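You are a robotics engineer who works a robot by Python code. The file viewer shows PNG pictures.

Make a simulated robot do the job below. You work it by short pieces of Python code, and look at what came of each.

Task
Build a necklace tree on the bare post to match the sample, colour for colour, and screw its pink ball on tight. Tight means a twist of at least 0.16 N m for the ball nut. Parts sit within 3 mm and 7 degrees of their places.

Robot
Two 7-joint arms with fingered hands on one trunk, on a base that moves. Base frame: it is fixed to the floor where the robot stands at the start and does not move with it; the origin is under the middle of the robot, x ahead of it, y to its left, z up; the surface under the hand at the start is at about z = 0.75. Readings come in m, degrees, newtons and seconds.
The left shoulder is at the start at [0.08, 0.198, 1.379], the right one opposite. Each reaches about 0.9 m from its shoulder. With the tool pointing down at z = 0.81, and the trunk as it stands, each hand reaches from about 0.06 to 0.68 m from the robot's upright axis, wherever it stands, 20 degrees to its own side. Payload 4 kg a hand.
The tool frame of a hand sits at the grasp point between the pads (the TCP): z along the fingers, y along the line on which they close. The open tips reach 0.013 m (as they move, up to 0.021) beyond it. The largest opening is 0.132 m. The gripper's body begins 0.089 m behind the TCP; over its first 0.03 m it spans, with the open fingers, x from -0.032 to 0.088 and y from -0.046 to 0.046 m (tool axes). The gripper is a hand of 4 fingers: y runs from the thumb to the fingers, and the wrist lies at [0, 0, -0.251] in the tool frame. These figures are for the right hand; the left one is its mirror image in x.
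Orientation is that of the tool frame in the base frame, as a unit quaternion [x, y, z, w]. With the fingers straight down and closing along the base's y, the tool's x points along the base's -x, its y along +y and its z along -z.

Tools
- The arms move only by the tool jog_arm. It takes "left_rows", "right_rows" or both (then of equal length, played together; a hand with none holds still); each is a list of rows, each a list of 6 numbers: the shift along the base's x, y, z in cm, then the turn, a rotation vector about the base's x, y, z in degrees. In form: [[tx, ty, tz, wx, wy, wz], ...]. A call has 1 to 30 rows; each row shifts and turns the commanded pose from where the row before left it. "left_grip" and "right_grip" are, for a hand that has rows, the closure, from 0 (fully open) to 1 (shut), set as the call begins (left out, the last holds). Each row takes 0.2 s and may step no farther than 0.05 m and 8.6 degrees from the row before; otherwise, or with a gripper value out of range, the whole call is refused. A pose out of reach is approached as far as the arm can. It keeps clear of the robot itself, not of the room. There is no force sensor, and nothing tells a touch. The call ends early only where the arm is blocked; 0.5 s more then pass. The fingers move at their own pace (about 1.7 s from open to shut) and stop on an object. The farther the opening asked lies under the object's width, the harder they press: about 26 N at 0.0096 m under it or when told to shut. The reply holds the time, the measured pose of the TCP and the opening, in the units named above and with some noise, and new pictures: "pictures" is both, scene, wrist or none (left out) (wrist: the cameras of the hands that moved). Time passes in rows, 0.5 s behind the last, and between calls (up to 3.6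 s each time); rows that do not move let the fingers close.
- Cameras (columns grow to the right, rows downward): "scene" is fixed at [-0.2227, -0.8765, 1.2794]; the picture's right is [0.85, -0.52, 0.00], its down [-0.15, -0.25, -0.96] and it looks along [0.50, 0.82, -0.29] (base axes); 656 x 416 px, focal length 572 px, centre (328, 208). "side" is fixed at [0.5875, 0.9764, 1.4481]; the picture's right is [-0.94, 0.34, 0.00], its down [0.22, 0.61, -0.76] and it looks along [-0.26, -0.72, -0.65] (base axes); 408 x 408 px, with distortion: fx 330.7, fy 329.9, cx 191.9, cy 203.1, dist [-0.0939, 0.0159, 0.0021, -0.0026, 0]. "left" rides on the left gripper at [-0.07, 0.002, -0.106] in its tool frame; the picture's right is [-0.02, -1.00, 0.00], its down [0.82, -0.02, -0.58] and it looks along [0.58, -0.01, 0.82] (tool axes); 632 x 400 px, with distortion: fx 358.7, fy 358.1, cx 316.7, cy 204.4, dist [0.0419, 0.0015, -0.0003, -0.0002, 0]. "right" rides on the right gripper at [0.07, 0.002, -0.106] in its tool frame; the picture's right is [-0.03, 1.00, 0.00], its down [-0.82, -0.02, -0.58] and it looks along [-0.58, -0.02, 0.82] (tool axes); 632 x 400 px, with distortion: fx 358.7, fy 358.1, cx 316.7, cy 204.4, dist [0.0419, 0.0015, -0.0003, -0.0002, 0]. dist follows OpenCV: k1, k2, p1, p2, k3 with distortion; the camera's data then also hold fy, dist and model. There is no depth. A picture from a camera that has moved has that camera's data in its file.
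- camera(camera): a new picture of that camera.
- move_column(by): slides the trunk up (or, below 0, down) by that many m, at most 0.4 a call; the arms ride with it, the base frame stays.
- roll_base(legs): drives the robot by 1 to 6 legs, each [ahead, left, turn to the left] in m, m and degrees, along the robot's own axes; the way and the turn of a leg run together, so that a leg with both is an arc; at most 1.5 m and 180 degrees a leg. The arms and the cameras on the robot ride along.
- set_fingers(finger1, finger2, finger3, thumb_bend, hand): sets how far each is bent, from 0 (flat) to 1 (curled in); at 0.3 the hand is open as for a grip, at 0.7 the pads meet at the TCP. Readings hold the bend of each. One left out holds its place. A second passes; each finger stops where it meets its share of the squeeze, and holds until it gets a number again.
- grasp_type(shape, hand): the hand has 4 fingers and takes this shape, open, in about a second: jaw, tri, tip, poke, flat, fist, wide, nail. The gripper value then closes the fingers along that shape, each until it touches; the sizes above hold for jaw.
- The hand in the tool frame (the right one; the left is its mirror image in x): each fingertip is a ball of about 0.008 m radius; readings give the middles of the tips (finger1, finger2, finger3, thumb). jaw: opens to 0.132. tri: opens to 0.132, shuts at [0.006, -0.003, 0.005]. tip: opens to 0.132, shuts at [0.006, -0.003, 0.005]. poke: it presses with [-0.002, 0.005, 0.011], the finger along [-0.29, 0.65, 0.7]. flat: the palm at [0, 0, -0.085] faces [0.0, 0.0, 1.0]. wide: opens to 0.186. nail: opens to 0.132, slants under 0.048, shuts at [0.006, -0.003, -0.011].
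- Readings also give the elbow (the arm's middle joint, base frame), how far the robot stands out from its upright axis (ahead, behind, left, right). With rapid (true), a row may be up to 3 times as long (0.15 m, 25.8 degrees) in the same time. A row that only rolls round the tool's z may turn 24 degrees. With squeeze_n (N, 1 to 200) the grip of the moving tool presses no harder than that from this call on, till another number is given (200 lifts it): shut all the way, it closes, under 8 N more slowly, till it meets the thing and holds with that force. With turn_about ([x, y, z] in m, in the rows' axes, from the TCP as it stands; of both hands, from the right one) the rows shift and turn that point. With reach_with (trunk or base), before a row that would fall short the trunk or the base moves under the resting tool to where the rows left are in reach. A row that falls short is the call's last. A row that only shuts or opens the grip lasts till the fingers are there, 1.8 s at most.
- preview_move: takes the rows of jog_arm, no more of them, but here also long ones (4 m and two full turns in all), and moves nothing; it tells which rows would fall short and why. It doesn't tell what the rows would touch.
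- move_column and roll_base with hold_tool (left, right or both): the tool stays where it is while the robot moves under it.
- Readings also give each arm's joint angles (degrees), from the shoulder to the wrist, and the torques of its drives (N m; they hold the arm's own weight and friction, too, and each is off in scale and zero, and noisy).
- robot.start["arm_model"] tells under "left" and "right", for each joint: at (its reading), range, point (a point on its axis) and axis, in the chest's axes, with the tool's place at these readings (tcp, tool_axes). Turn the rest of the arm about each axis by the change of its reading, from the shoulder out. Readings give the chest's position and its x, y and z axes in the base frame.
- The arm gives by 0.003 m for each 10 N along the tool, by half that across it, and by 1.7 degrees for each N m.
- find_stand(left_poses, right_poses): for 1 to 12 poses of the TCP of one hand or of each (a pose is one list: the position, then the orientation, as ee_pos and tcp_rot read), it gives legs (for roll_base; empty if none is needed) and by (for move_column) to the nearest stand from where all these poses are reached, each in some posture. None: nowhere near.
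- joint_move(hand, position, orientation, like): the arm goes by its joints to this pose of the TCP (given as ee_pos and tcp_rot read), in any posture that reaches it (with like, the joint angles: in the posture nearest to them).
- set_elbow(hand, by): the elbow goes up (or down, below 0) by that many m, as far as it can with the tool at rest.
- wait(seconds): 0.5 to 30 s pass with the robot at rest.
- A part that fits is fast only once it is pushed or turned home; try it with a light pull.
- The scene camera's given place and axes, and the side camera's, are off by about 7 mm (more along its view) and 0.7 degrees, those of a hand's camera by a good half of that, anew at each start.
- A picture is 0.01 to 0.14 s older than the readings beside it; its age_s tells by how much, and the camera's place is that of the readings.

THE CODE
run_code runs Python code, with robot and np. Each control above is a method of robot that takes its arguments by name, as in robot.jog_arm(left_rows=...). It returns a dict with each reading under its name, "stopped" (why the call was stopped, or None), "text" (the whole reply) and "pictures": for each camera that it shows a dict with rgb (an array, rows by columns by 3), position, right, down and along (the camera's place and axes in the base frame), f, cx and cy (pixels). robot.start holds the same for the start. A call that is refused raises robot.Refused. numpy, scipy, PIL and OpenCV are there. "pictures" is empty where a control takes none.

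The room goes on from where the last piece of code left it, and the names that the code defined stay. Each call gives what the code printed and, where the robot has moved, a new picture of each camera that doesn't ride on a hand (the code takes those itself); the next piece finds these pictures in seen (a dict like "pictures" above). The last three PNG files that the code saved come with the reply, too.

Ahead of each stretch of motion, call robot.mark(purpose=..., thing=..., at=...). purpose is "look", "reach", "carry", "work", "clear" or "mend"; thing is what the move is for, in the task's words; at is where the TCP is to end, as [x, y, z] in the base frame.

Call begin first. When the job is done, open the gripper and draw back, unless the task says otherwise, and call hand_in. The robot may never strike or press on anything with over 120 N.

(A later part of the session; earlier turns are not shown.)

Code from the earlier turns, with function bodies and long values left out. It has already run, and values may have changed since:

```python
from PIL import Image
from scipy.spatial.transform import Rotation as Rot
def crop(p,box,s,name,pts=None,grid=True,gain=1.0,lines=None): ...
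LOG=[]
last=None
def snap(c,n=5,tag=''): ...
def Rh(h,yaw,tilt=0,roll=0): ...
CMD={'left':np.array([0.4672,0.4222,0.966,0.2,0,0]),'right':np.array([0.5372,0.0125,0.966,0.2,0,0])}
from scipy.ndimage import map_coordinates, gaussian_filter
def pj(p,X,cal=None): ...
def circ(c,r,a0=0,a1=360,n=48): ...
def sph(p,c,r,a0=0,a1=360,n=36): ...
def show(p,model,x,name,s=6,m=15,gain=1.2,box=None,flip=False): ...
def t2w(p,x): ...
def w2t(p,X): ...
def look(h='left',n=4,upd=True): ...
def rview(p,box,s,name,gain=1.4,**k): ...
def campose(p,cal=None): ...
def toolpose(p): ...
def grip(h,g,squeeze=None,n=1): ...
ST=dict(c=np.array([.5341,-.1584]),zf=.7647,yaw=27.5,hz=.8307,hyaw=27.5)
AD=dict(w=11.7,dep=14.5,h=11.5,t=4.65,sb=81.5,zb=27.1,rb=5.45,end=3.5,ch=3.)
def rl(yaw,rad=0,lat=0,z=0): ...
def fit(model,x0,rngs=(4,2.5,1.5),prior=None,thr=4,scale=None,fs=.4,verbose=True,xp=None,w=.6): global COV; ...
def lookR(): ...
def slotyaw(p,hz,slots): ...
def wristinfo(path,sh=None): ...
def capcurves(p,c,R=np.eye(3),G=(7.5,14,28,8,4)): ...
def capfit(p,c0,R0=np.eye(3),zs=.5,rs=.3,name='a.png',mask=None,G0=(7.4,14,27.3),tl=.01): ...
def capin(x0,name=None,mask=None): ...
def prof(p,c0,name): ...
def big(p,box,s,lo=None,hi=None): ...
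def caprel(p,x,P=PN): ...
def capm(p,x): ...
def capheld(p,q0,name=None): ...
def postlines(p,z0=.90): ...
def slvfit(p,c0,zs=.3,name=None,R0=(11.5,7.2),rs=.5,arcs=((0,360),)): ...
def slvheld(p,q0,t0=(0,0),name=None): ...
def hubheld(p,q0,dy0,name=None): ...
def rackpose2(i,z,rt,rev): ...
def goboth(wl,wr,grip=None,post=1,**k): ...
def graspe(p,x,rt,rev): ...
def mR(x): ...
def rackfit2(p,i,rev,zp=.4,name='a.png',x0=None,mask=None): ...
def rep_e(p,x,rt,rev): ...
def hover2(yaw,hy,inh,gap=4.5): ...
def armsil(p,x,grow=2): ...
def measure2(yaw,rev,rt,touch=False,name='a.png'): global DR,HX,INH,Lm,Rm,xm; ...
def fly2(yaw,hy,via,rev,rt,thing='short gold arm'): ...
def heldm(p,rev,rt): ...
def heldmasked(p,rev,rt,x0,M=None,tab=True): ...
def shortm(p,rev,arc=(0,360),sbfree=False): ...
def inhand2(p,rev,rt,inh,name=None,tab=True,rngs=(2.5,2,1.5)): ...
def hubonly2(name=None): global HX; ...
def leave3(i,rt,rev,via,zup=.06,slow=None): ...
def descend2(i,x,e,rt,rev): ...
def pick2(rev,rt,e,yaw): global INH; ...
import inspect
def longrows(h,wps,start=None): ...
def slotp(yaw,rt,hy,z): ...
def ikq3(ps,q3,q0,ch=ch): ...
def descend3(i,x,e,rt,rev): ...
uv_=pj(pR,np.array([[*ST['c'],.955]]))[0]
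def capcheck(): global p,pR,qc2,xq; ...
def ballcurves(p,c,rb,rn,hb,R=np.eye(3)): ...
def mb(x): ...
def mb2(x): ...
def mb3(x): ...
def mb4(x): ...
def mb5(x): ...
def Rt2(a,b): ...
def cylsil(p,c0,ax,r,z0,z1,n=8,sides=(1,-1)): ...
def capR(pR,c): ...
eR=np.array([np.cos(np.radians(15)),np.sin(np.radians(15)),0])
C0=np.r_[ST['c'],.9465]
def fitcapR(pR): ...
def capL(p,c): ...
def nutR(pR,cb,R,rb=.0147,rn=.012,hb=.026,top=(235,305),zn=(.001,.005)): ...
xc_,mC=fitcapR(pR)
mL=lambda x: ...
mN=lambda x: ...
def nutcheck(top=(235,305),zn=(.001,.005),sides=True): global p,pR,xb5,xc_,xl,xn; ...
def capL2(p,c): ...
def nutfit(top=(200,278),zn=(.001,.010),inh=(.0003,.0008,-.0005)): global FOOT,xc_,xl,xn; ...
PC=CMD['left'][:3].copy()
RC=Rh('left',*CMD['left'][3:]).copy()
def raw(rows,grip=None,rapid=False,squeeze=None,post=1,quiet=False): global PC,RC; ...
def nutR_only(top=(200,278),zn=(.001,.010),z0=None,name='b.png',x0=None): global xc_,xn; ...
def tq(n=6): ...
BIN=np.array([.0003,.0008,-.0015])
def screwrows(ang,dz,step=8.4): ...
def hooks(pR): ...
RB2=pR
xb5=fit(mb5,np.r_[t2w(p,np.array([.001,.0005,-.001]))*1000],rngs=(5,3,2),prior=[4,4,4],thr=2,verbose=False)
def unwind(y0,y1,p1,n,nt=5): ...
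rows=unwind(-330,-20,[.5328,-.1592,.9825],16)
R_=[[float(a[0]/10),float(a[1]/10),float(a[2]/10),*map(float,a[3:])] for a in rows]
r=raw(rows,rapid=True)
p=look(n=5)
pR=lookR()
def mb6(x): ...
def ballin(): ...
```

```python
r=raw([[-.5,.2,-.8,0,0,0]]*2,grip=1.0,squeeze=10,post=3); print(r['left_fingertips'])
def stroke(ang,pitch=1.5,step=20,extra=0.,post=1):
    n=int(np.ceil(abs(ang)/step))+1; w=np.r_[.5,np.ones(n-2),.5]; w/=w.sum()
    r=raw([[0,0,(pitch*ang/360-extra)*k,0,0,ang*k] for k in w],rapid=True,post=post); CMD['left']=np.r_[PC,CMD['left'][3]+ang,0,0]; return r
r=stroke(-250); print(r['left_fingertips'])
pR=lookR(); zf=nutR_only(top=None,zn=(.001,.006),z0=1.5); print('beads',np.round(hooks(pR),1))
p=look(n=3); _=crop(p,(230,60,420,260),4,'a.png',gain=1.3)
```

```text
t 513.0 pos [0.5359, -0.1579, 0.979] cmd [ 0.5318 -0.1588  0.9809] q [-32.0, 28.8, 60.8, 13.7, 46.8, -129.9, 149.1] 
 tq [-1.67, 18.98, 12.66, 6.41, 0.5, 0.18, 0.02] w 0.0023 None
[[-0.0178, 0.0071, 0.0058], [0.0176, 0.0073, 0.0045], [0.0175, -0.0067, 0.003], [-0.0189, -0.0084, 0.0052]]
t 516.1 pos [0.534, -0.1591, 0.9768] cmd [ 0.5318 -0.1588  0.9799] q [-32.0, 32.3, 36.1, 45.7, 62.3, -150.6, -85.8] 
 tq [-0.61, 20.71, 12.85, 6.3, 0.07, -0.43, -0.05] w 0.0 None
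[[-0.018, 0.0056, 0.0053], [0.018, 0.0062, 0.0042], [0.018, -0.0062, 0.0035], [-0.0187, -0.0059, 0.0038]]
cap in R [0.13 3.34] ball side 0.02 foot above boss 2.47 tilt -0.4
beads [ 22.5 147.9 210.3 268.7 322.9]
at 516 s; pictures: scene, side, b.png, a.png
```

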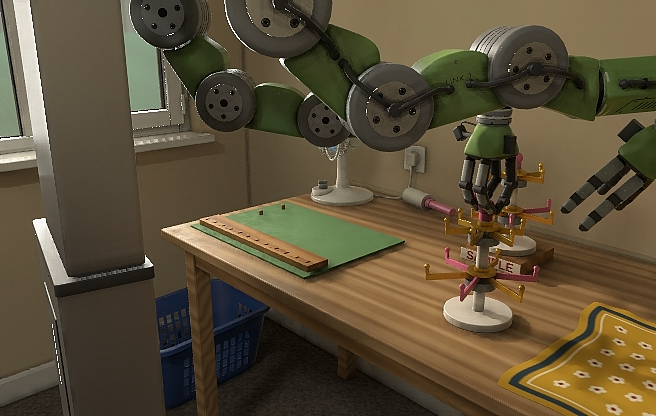

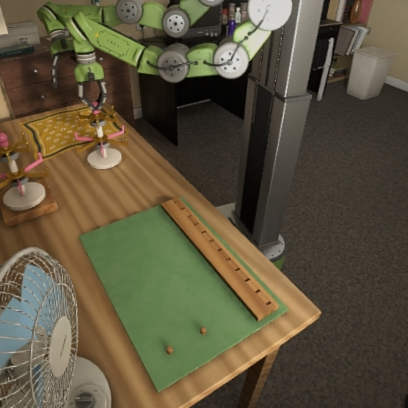

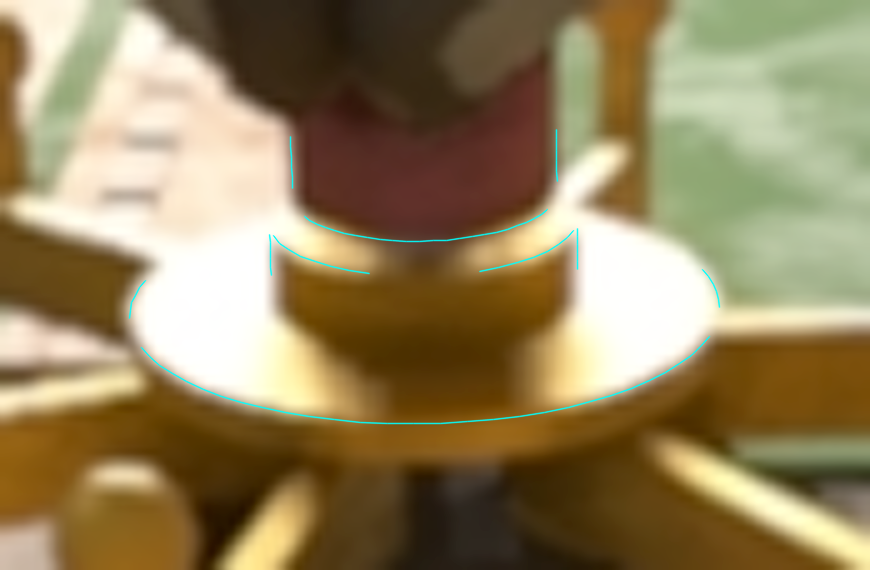

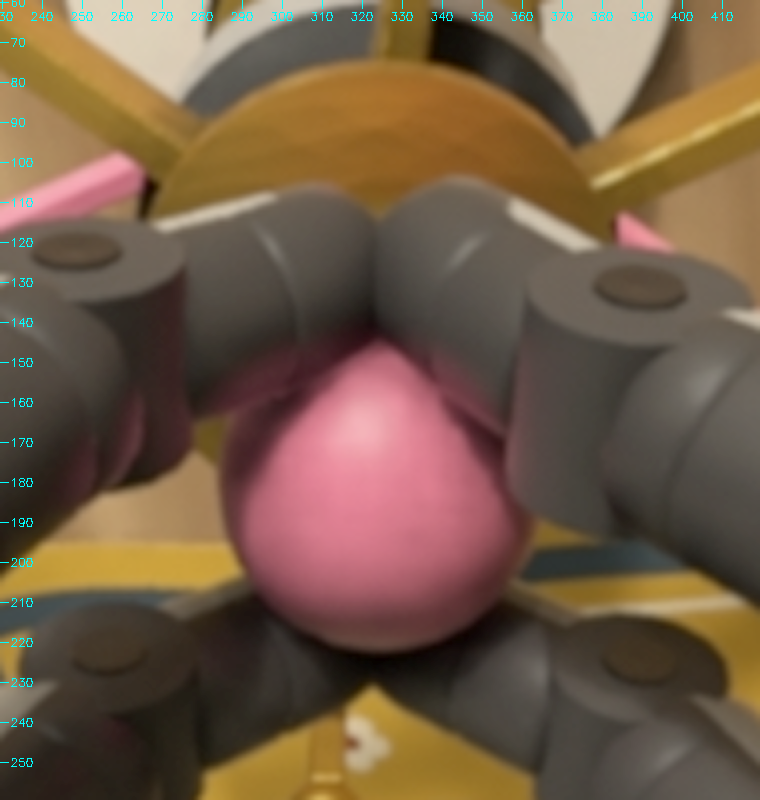

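```python
n=4
r=raw([[.2,-.05,-.55,0,0,-18.5]]*n,rapid=True); CMD['left']=np.r_[PC,CMD['left'][3]-74,0,0]
pR=lookR(); zf=nutR_only(top=None,zn=(.001,.006),z0=1.5,name=None); print('beads',np.round(hooks(pR),1))
r=grip('left',.80); print(r['left_joint torques'])
y0=CMD['left'][3]; rows=unwind(y0,-12,[.5328,-.1592,.9835],16)
r=raw(rows,rapid=True); CMD['left']=np.r_[PC,-12,0,0]; print(r["left joints allow a turn about the tool's z of"])
p=look(n=5); pR=lookR()
def mb6(x):
    c=x[:3]/1000
    return [(p,sph(p,c,.01455,55,125,14)),(p,sph(p,c,.01455,-20,20,8)),(p,sph(p,c,.01455,160,200,8))]
q=ballin(); zf=nutR_only(top=None,zn=(.001,.008),z0=1.2); print('beads',np.round(hooks(pR),1), toolpose(p)[0])
```

```text
t 517.5 pos [0.5343, -0.1584, 0.9767] cmd [ 0.5326 -0.159   0.9777] q [-32.2, 37.3, 23.1, 56.2, 68.8, -158.5, -152.6] 
 tq [-0.39, 18.78, 11.06, 5.23, 0.24, 0.28, 0.0] w 0.0 None
cap in R [0.8  2.69] ball side 0.03 foot above boss 2.26 tilt -0.3
beads [ 20.4 147.9 209.5 268.3 326.2]
grip 0.0286 jaw [[-0.0173, 0.0211, 0.0051], [0.018, 0.0217, 0.0055], [0.0173, -0.0218, 0.0051], [-0.0194, -0.0204, 0.0048]] None
[-0.06, 17.92, 10.8, 5.18, 0.06, -0.13, 0.04]
tilt was [ 0.  0. -0.] max step 22.0
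t 522.5 pos [0.5347, -0.1589, 0.9833] cmd [ 0.5328 -0.1592  0.9835] q [-31.9, 29.0, 60.1, 15.2, 48.0, -131.4, 158.0] 
 tq [0.14, 18.26, 10.9, 5.74, -0.09, 0.03, -0.04] w 0.0282 None
[350.0, -20.0]
ball in tool [0.  0.8 7.8] px [323.2 172.7]
cap in R [0.48 2.65] ball side 0.2 foot above boss 2.21 tilt 0.1
beads [ 20.4 146.5 209.3 268.8 322.4] [ 0.5351 -0.1586  0.9821]
at 523 s; pictures: scene, side, a.png, b.png
```

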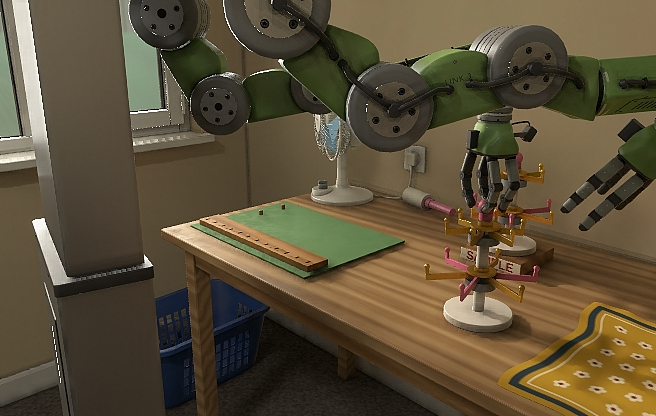

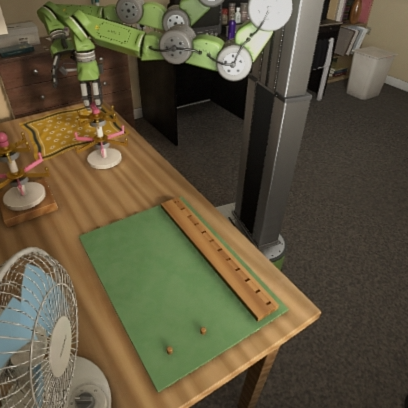

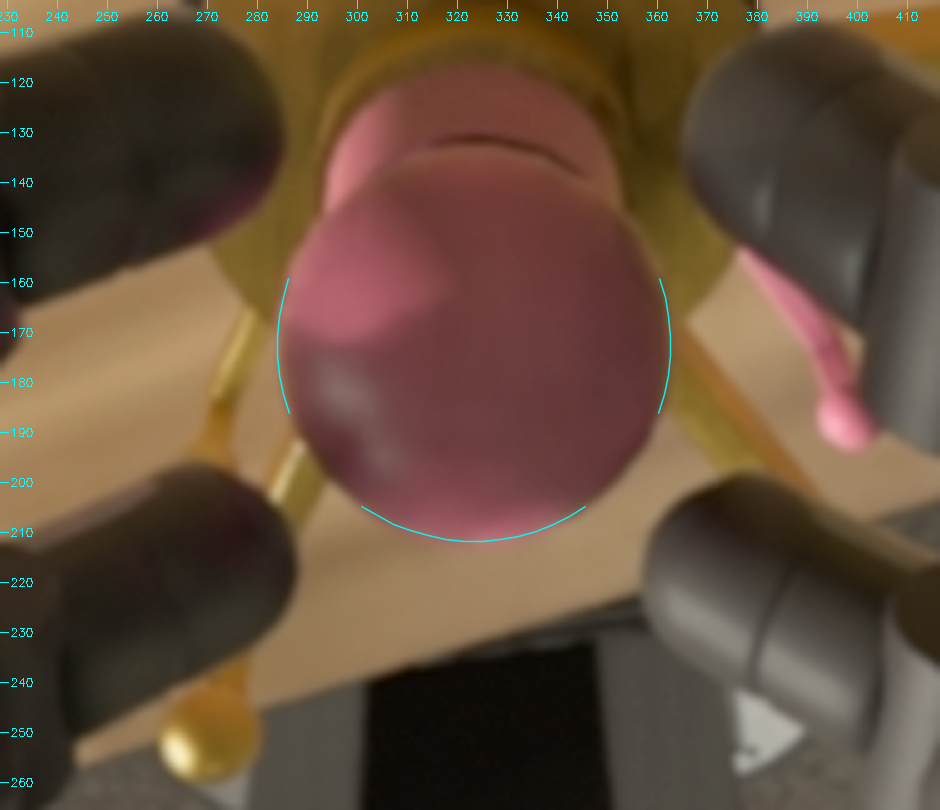

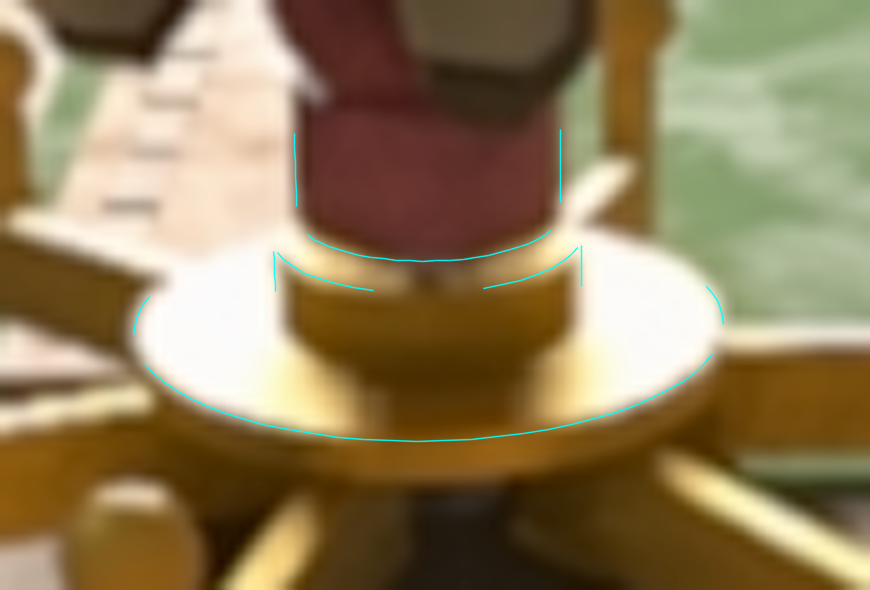

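```python
print(type(LOG),len(LOG)); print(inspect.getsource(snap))
def grooveR(pR,z0,a0=-60,a1=-15,name=None):
    xc,mC=fitcapR(pR); c=C0+(eR*xc[0]+[0,0,xc[1]])/1000
    t=campose(pR)[1]; az=np.degrees(np.arctan2(*(t-c)[1::-1])); g=gaussian_filter(pR['rgb'][...,0].astype(float),.4)
    zs=np.arange(z0-4,z0+4,.05); v=[]
    for z in zs:
        uv=pj(pR,circ(c+[0,0,z/1000],.0118,az+a0,az+a1,20)); v.append(map_coordinates(g,[uv[:,1],uv[:,0]],order=3).mean())
    v=np.array(v); d=v-gaussian_filter(v,25); z=zs[np.argmin(d[15:-15])+15]
    return round(z,2)
print('groove at first contact',grooveR(RB2,17.5,-40,30),'now',grooveR(pR,14.5,-60,-15),grooveR(pR,14.5,15,60))
a=rview(RB2,(int(uv_[0])-30,int(uv_[1])-28,int(uv_[0])+30,int(uv_[1])+42),12,None,gain=1.5); b=rview(pR,(int(uv_[0])-30,int(uv_[1])-28,int(uv_[0])+30,int(uv_[1])+42),12,None,gain=1.5)
Image.fromarray(np.hstack([a,b])).save('a.png')
```

```text
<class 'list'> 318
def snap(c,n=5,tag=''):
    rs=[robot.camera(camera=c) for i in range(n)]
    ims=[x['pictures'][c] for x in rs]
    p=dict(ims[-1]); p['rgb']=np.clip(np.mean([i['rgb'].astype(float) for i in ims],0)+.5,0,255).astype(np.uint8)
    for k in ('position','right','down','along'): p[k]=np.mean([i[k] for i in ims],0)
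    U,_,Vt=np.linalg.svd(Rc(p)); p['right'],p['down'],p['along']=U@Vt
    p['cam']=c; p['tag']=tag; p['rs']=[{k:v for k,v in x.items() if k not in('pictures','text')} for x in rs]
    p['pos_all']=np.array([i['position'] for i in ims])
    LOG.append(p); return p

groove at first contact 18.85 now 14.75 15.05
at 523 s; pictures: a.png
```

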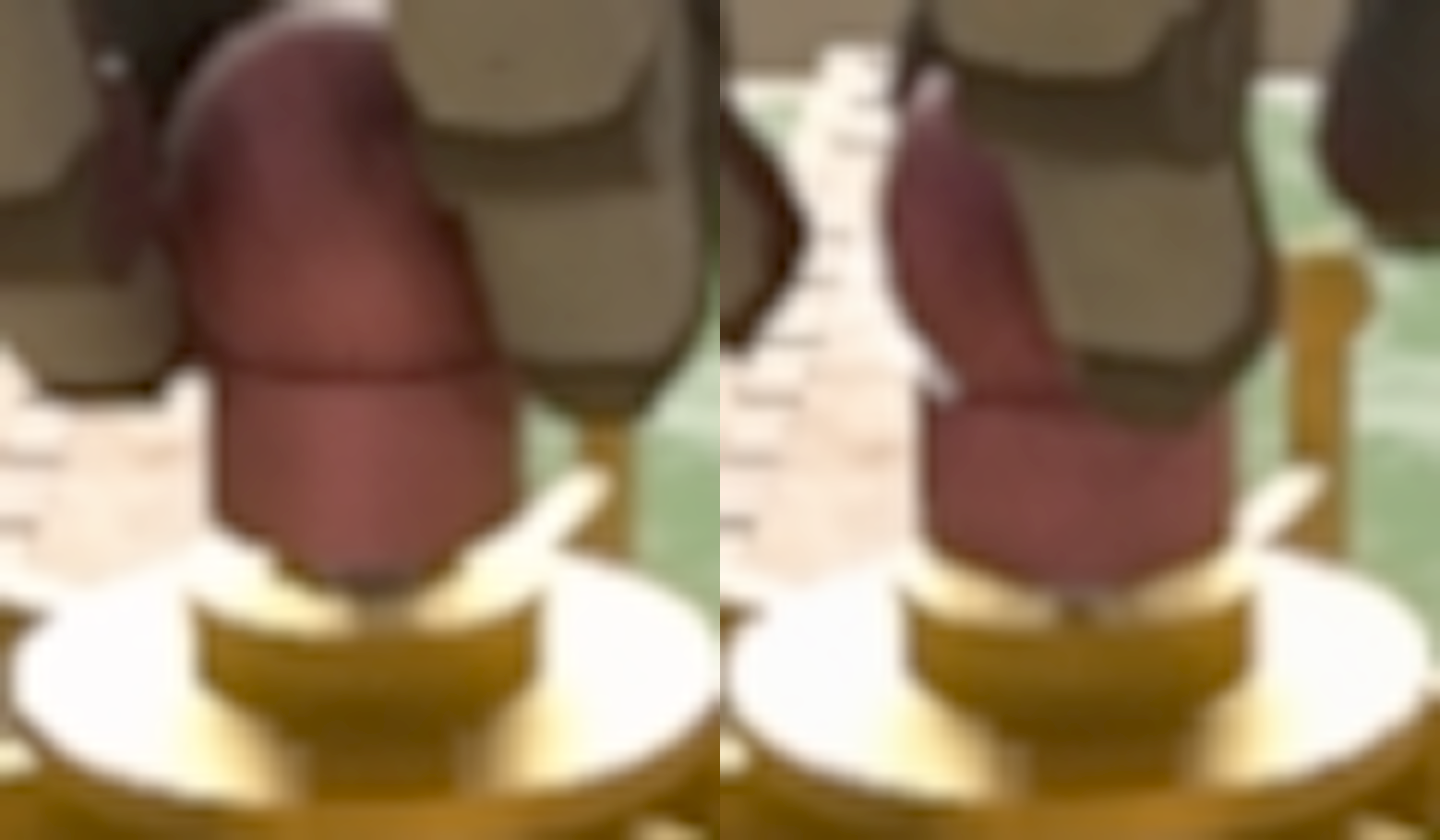

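```python
def lowbeads(pR):
    out=[]
    for az in (207,327):
        pass
    return out
r=raw([[0,0,.8,0,0,0]]*2,grip=1.0,squeeze=14,post=3); print(r['left_fingertips'])
def state(tag=''):
    global p,pR
    pR=lookR(); p=look(n=3); xc,_=fitcapR(pR); globals()['xc_']=xc
    x=fit(lambda x:[(p,sph(p,x/1000,.01455,20,160,30))],t2w(p,np.array([.0003,.0008,.008]))*1000,rngs=(8,4,2),prior=[1.5,1.5,3],thr=2,verbose=False)
    print(tag,'cap',xc.round(2),'beads',np.round(hooks(pR),1),'ball in tool',(w2t(p,x/1000)*1000).round(1))
state('gripped')
r=stroke(-140,pitch=1.7); print(r['left_fingertips']); state('140')
crop(p,(230,60,420,260),4,'a.png',gain=1.3); _=rview(pR,(int(uv_[0])-80,int(uv_[1])-60,int(uv_[0])+80,int(uv_[1])+70),7,'b.png')
```

```text
t 524.5 pos [0.5345, -0.1594, 0.9857] cmd [ 0.5328 -0.1592  0.9851] q [-32.0, 29.2, 60.3, 14.9, 48.1, -131.7, 158.1] 
 tq [-0.25, 16.04, 9.41, 4.83, 0.13, -0.06, -0.02] w 0.0001 None
[[-0.0173, 0.0069, 0.0059], [0.0175, 0.0051, 0.0049], [0.0179, -0.0051, 0.0053], [-0.0188, -0.0029, 0.0049]]
gripped cap [0.86 2.65] beads [ 20.5 147.9 209.4 268.5 325.9] ball in tool [-0.4  1.4  9.8]
t 526.5 pos [0.5349, -0.1574, 0.9857] cmd [ 0.5328 -0.1592  0.9844] q [-32.0, 31.9, 40.4, 40.9, 60.7, -148.7, 30.8] 
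 tq [-0.79, 16.71, 9.32, 5.0, 0.17, 0.12, -0.03] w 0.0001 None
[[-0.0173, 0.0069, 0.0059], [0.0171, 0.0055, 0.0037], [0.0179, -0.0051, 0.0053], [-0.0188, -0.0029, 0.0049]]
140 cap [0.96 2.37] beads [ 19.6 147.7 210.3 267.5 323.2] ball in tool [ 0.2  0.7 10.7]
at 526 s; pictures: scene, side, a.png, b.png
```

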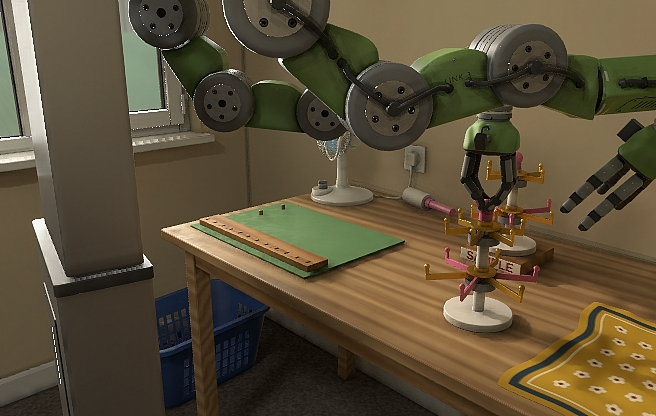

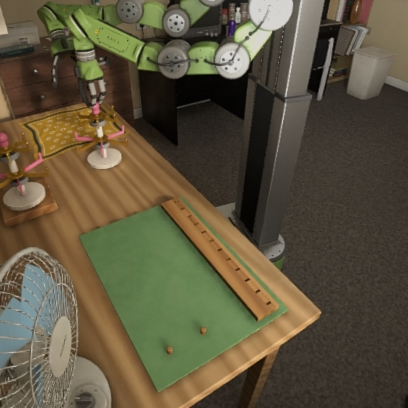

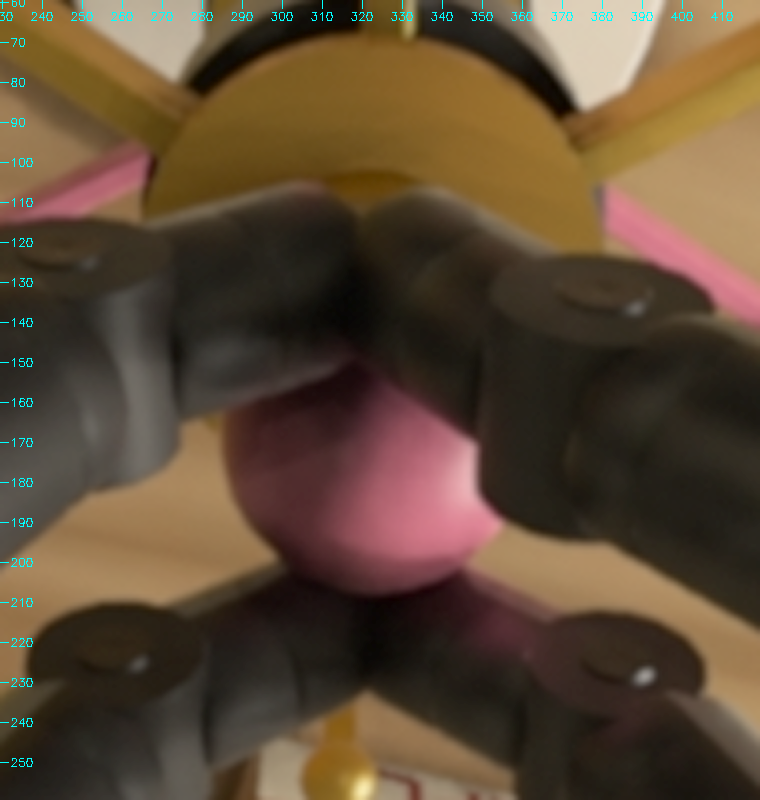

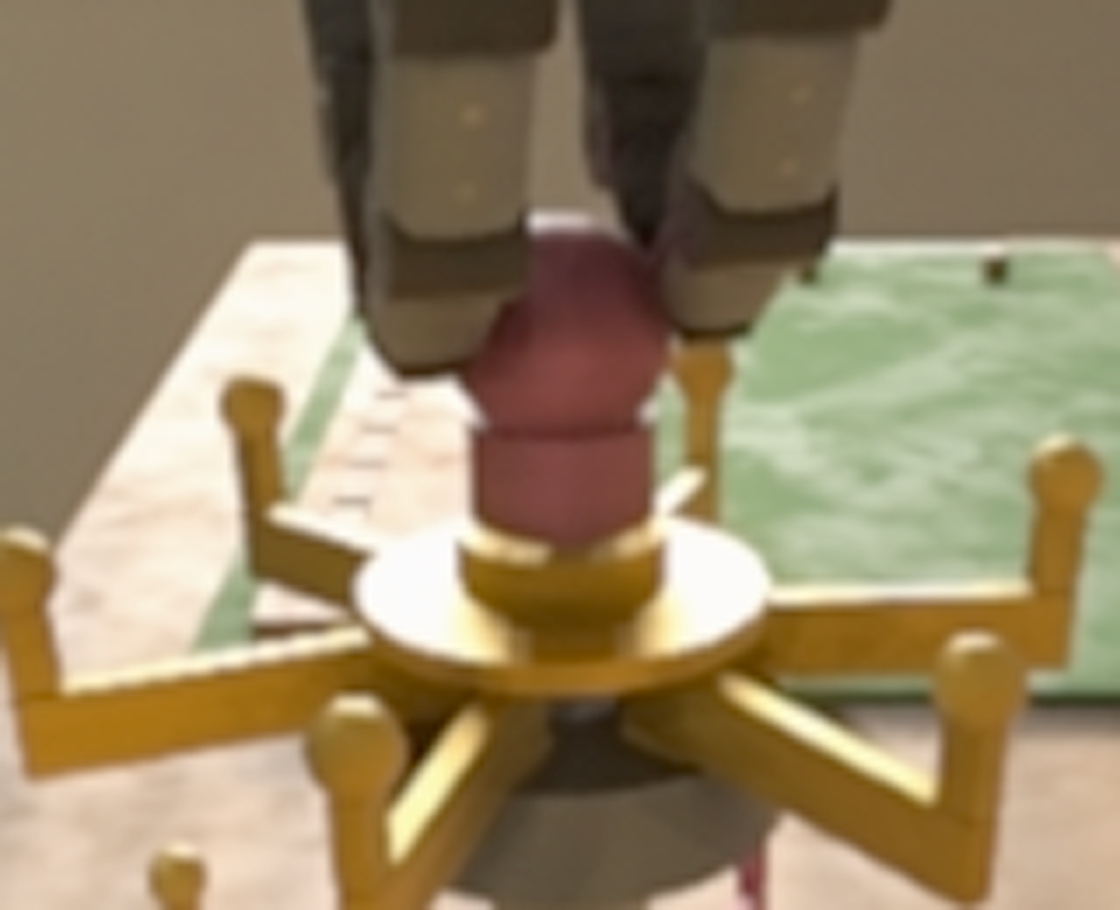

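```python
robot.mark(purpose="work",thing="pink ball: screw it tight",at=[.533,-.159,.982])
B0_=np.array(hooks(pR)); HIST=[]
def step(ang,dz):
    n=int(np.ceil(abs(ang)/13)); r=raw([[0,0,dz/n,0,0,ang/n]]*n,rapid=True,post=0,quiet=True); CMD['left']=np.r_[PC,CMD['left'][3]+ang,0,0]
    global pR,xc_
    pR=lookR(); xc_,_=fitcapR(pR); b=np.array(hooks(pR))-B0_; T=r['left_joint torques']
    print('t',r['time_s'],'yaw',CMD['left'][3],'z',r['left_ee_pos'][2],round(PC[2],4),'tq',T,'cap',xc_.round(1),'beads',b.round(1)); HIST.append((CMD['left'][3],T,b,pR))
    return T[6],b
for k in range(7):
    t7,b=step(-26,-.12-(.55 if k<3 else 0))
    if abs(t7)>.13 or abs(b[3])>2.5: break
_=rview(pR,(int(uv_[0])-80,int(uv_[1])-60,int(uv_[0])+80,int(uv_[1])+70),7,'b.png')
```

```text
t 527.2 yaw -178.0 z 0.9854 0.9838 tq [-0.48, 16.0, 8.68, 4.43, 0.31, -0.02, -0.04] cap [0.9 2.5] beads [ 0.5  0.2 -1.3  1.2 -0.3]
t 528.0 yaw -204.0 z 0.9853 0.9831 tq [-0.6, 14.67, 8.83, 4.13, 0.23, -0.03, -0.06] cap [1.1 2.5] beads [ 3.1  0.2 -0.5  0.   7.8]
t 528.8 yaw -230.0 z 0.9845 0.9824 tq [-0.68, 14.47, 7.59, 3.69, 0.09, 0.13, -0.06] cap [1.2 2.2] beads [ 0.8  0.2  0.   0.4 -0.3]
t 529.9 yaw -256.0 z 0.9846 0.9823 tq [-0.37, 14.92, 7.62, 3.91, 0.13, -0.06, -0.07] cap [0.9 2.6] beads [ 0.5  0.  -1.   1.2 -0.5]
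t 530.7 yaw -282.0 z 0.9843 0.9822 tq [-0.19, 13.81, 7.29, 3.68, 0.22, -0.11, -0.06] cap [1.  2.6] beads [ 0.9  0.2  0.9  1.5 -0.3]
t 531.6 yaw -308.0 z 0.9852 0.9821 tq [-0.27, 14.8, 7.23, 3.86, 0.1, 0.16, -0.08] cap [1.2 2.3] beads [ 0.5  0.2  0.   0.6 -0.1]
t 532.6 yaw -334.0 z 0.985 0.9819 tq [-0.37, 15.33, 7.38, 3.28, 0.0, 0.05, -0.09] cap [0.9 2.3] beads [ 0.4  0.2  0.   0.8 -0.7]
at 533 s; pictures: scene, side, b.png
```

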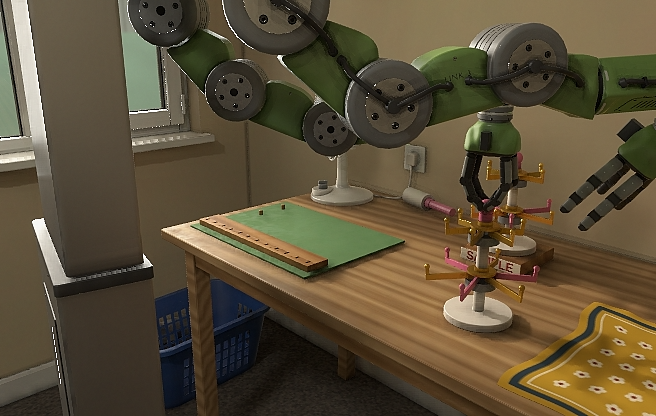

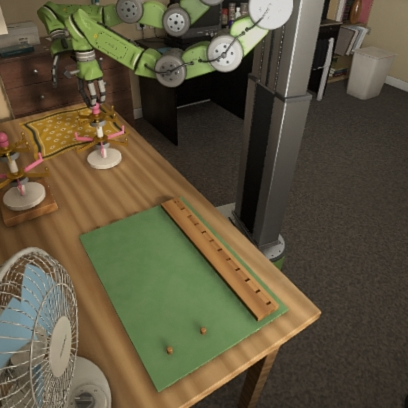

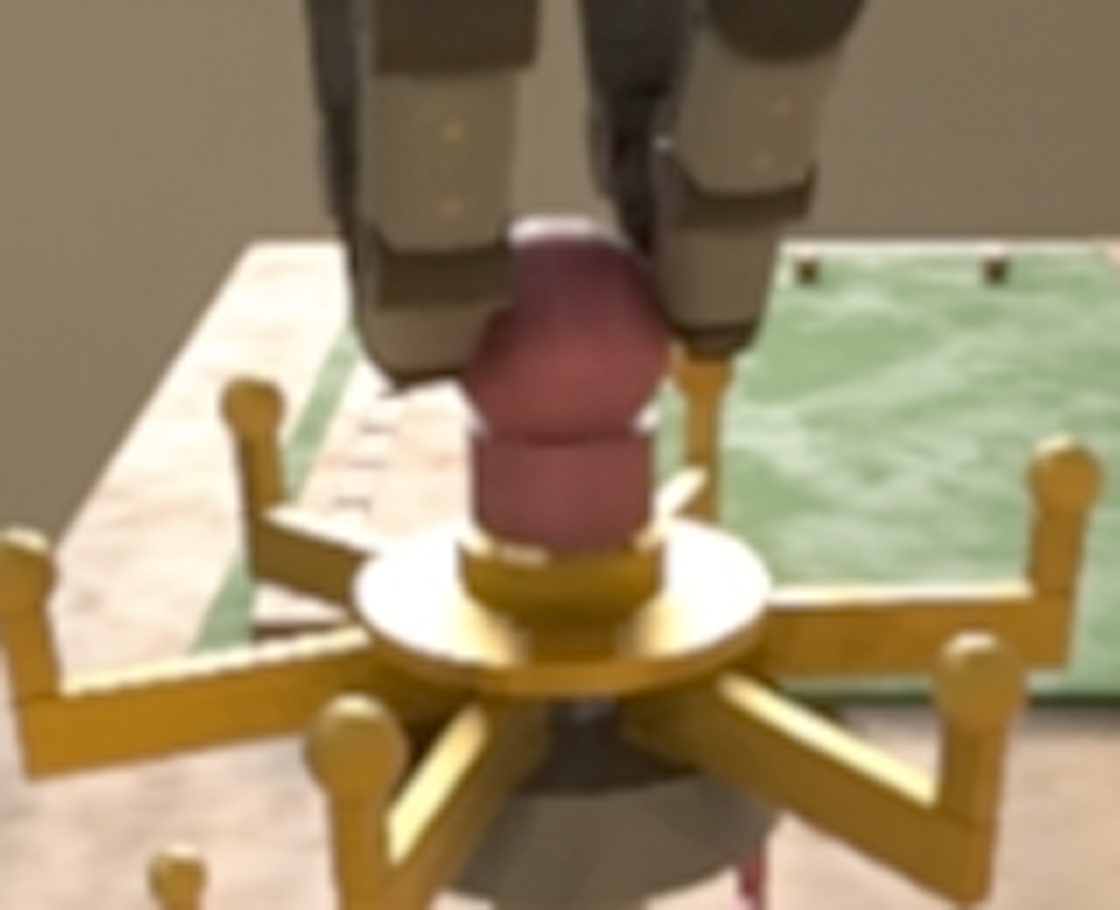

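```python
print(last["left joints allow a turn about the tool's z of"],last['left_joint angles'])
t7,b=step(-22,-.1); print(last['left_joint angles'])
def topR(pR,a=(60,95)):
    xc,mC=fitcapR(pR); c=C0+(eR*xc[0]+[0,0,xc[1]])/1000
    x=fit(lambda x:[(pR,sph(pR,c+[0,0,(25+x[0])/1000],.0147,*a,10))],[.5],rngs=(3,2,1.2),prior=[2],thr=3,verbose=False); return round(x[0],2)
print([ (h[0],grooveR(h[3],14.,-25,25),topR(h[3])) for h in (HIST[0],HIST[-2],HIST[-1])], 'first contact',grooveR(RB2,17.5,-25,25),topR(RB2))
a=rview(HIST[0][3],(int(uv_[0])-30,int(uv_[1])-28,int(uv_[0])+30,int(uv_[1])+42),12,None,gain=1.2); b=rview(pR,(int(uv_[0])-30,int(uv_[1])-28,int(uv_[0])+30,int(uv_[1])+42),12,None,gain=1.2)
Image.fromarray(np.hstack([a,b])).save('a.png')
```

```text
[30.0, -340.0] [-32.1, 40.8, 16.0, 61.5, 74.1, -164.1, -137.6]
t 533.3 yaw -356.0 z 0.9848 0.9818 tq [0.75, 15.48, 7.03, 3.93, -0.38, -0.25, -0.05] cap [1.8 1.9] beads [ 0.2  0.2 -0.9  0.7 -0.7]
[-31.9, 42.3, 12.2, 64.4, 76.3, -166.1, -157.6]
[(np.float64(-178.0), np.float64(16.15), np.float64(-0.75)), (np.float64(-334.0), np.float64(15.65), np.float64(-1.45)), (np.float64(-356.0), np.float64(15.55), np.float64(-1.19))] first contact 18.85 1.95
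at 533 s; pictures: scene, side, a.png
```

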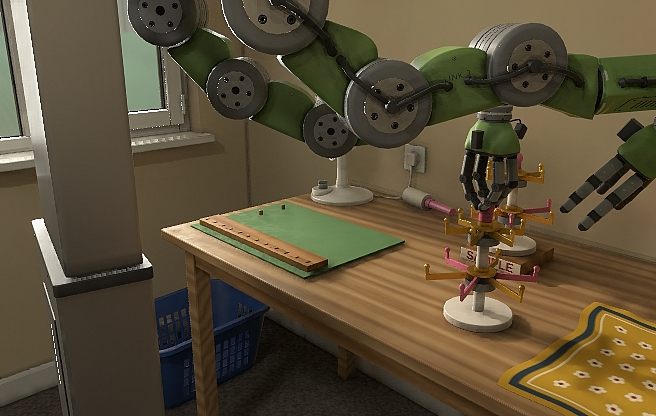

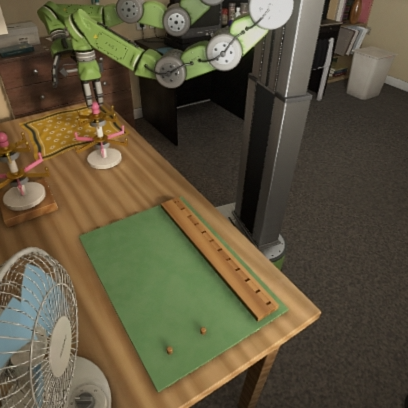

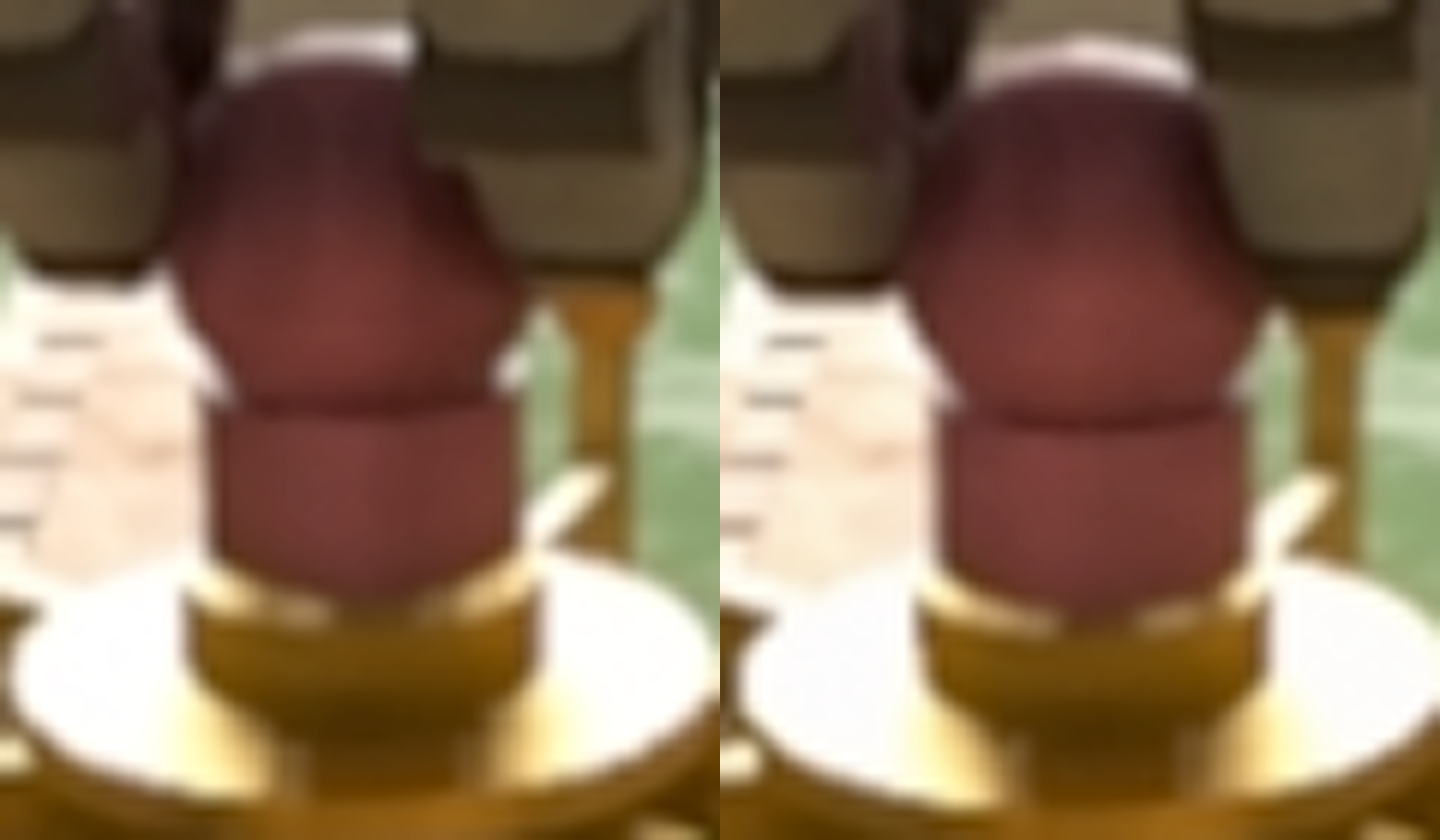

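```python
r=grip('left',.80)
y0=CMD['left'][3]; rows=unwind(y0,-8,[.5328,-.1592,.9842],17)
r=raw(rows,rapid=True); CMD['left']=np.r_[PC,-8,0,0]; print(r["left joints allow a turn about the tool's z of"])
p=look(n=5); pR=lookR(); q=ballin(); xc_,_=fitcapR(pR); print(xc_,np.round(hooks(pR),1),grooveR(pR,14.5,-60,-15))
assert abs(q[0]-.3)<1.5 and abs(q[1]-.8)<1.3 and 8<q[2]<11.5
r=grip('left',1.0,squeeze=14); print(r['left_joint torques'])
r=stroke(-90,pitch=1.25,extra=1.8); state('90')
_=rview(pR,(int(uv_[0])-80,int(uv_[1])-60,int(uv_[0])+80,int(uv_[1])+70),7,'b.png')
```

```text
grip 0.0272 jaw [[-0.0181, 0.0215, 0.0047], [0.0179, 0.022, 0.0049], [0.0178, -0.0206, 0.0047], [-0.0182, -0.0224, 0.0057]] None
tilt was [0. 0. 0.] max step 21.6
t 538.5 pos [0.536, -0.1587, 0.9831] cmd [ 0.5328 -0.1592  0.9842] q [-32.0, 29.3, 60.0, 14.1, 46.9, -130.0, 161.2] 
 tq [-0.12, 18.23, 11.13, 5.29, 0.05, -0.1, 0.02] w 0.0268 None
[360.0, -10.0]
ball in tool [-0.1  0.8  8.5] px [323.2 171.3]
[0.7788 2.6651] [ 20.4 144.6 209.2 268.6 325.6] 15.0
grip 0.0 jaw [[-0.0177, 0.006, 0.0048], [0.018, 0.0055, 0.004], [0.0177, -0.0055, 0.0046], [-0.0187, -0.0047, 0.0054]] None
[0.92, 16.55, 10.75, 5.69, -0.2, -0.11, -0.01]
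t 541.7 pos [0.5359, -0.1595, 0.984] cmd [ 0.5328 -0.1592  0.9821] q [-32.0, 29.9, 49.6, 29.7, 54.0, -140.3, 78.0] 
 tq [0.07, 14.75, 9.14, 4.0, 0.26, -0.08, -0.02] w 0.0 None
90 cap [1.21 2.3 ] beads [ 20.  147.9 210.  267.7 322.8] ball in tool [ 1.4  0.6 12. ]
at 542 s; pictures: scene, side, a.png, b.png
```

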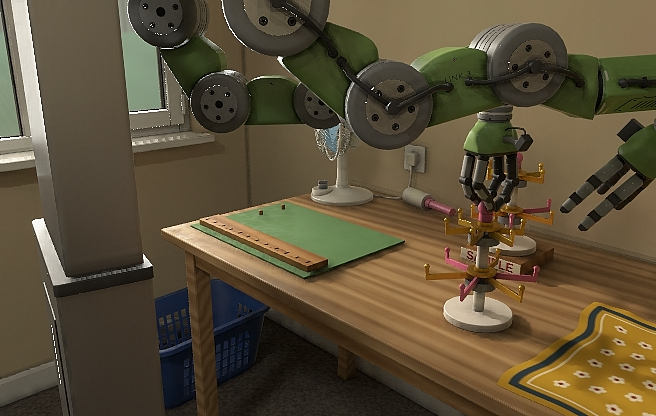

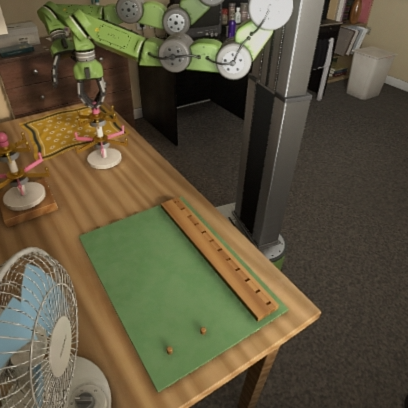

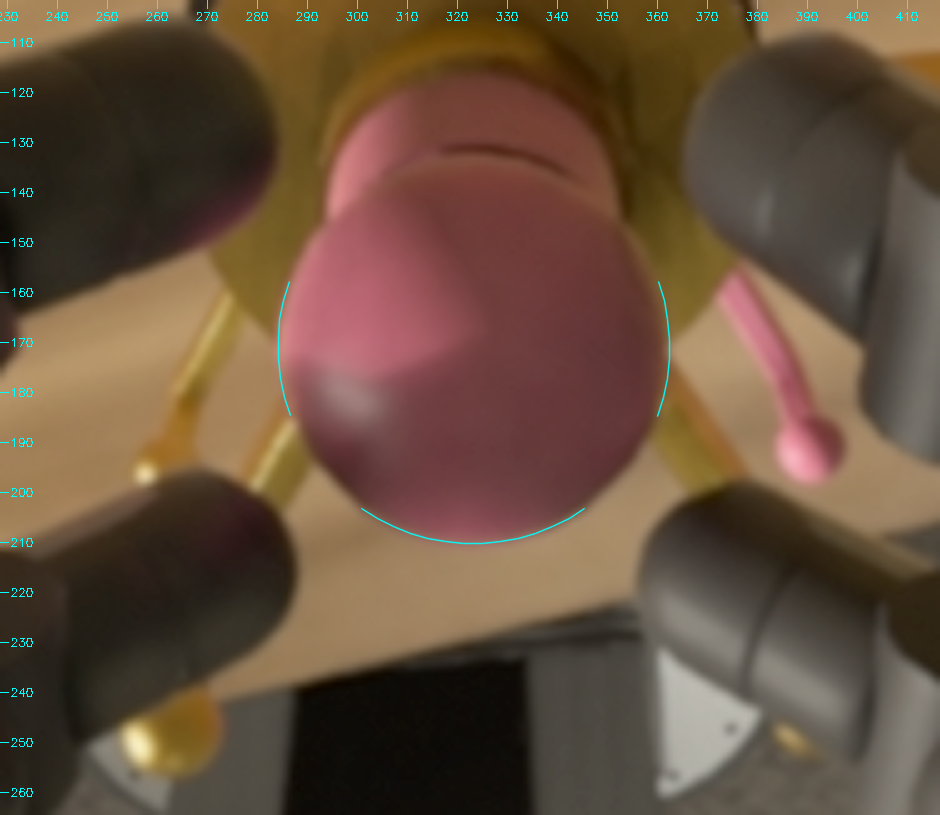

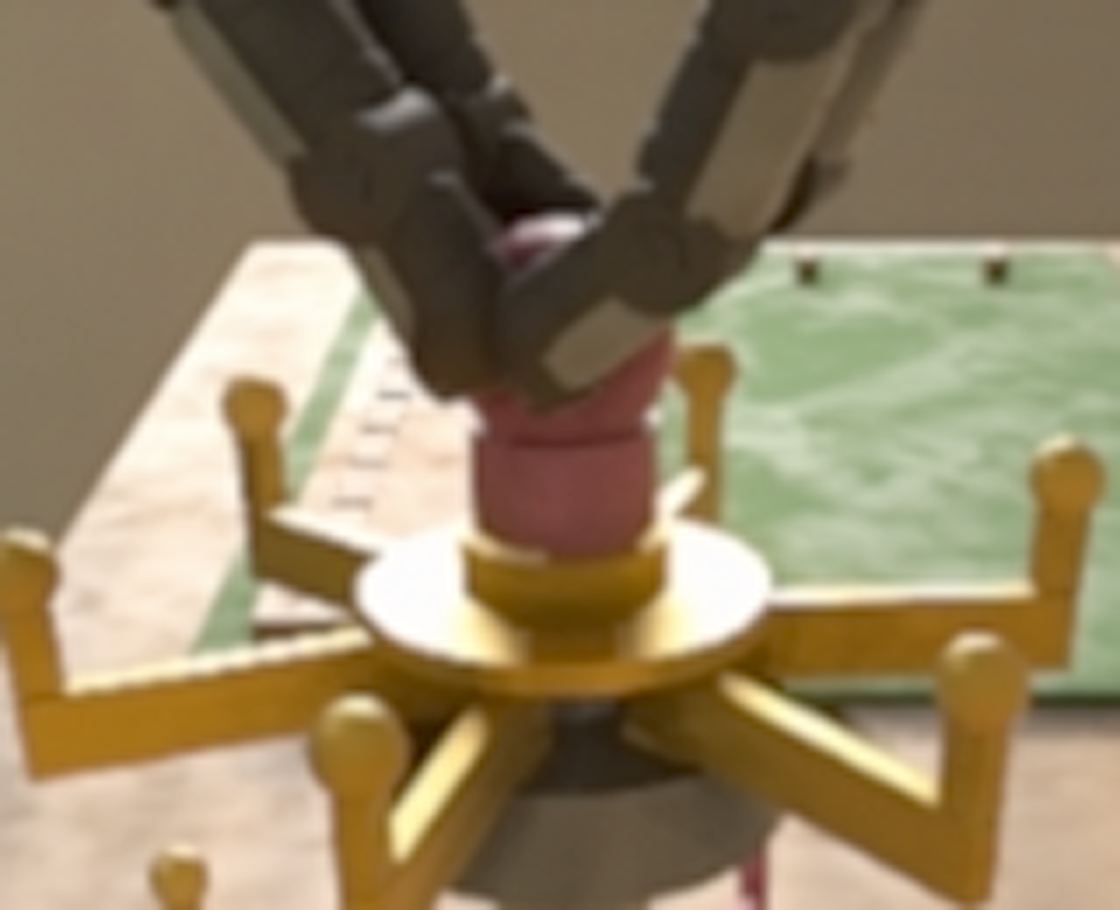

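```python
for k in range(9):
    t7,b=step(-24,-.085-(.45 if k<2 else 0))
    if abs(t7)>.14 or abs(b[3])>2.5 and abs(b[1])>1.5: break
_=rview(pR,(int(uv_[0])-80,int(uv_[1])-60,int(uv_[0])+80,int(uv_[1])+70),7,'b.png'); print(last['left_joint angles'],last['left_fingertips'])
```

```text
t 542.5 yaw -122.0 z 0.9837 0.9816 tq [-0.37, 14.55, 8.51, 3.62, 0.32, 0.07, -0.11] cap [0.8 2.4] beads [ 0.4  0.1  0.5  0.2 -0.4]
t 543.3 yaw -146.0 z 0.9836 0.981 tq [-0.6, 15.35, 7.97, 4.35, 0.33, 0.06, -0.03] cap [1.  2.5] beads [ 0.5  0.2  0.5  1.3 -0.1]
t 544.0 yaw -170.0 z 0.9835 0.9809 tq [-0.66, 14.68, 8.57, 4.21, 0.26, 0.08, -0.01] cap [1.  2.4] beads [ 0.5  0.1 -0.5 -0.1 -0.3]
t 544.7 yaw -194.0 z 0.9832 0.9808 tq [-0.34, 15.64, 7.93, 4.2, 0.07, 0.09, -0.09] cap [1.1 2.5] beads [ 0.6  0.2  0.6  1.2 -0.4]
t 545.6 yaw -218.0 z 0.9831 0.9808 tq [-0.07, 13.42, 7.89, 3.47, -0.27, -0.32, -0.07] cap [1.  2.8] beads [ 1.   0.2 -0.7  3.6  3.2]
t 546.4 yaw -242.0 z 0.983 0.9807 tq [1.07, 14.61, 8.03, 3.6, -0.3, -0.56, -0.03] cap [1.2 2.5] beads [ 0.8  0.3 -0.3  1.2 -0.2]
t 547.1 yaw -266.0 z 0.9828 0.9806 tq [0.98, 15.0, 7.88, 4.19, -0.32, -0.18, -0.09] cap [1.5 2.4] beads [ 0.6  0.2 -0.2  0.  -0.4]
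t 547.9 yaw -290.0 z 0.9827 0.9805 tq [1.1, 15.56, 7.4, 4.25, -0.09, -0.1, -0.1] cap [1.4 2.2] beads [ 0.5  0.2 -0.3  0.7 -0.4]
t 548.7 yaw -314.0 z 0.9819 0.9804 tq [0.85, 14.8, 8.0, 4.07, -0.26, -0.32, -0.03] cap [1.6 2.3] beads [0.4 0.2 0.2 0.1 7.7]
[-31.9, 41.1, 14.3, 62.4, 72.6, -162.3, -119.3] [[-0.0177, 0.006, 0.0048], [0.018, 0.0049, 0.0046], [0.0182, -0.0051, 0.0051], [-0.0187, -0.004, 0.0053]]
at 549 s; pictures: scene, side, b.png
```

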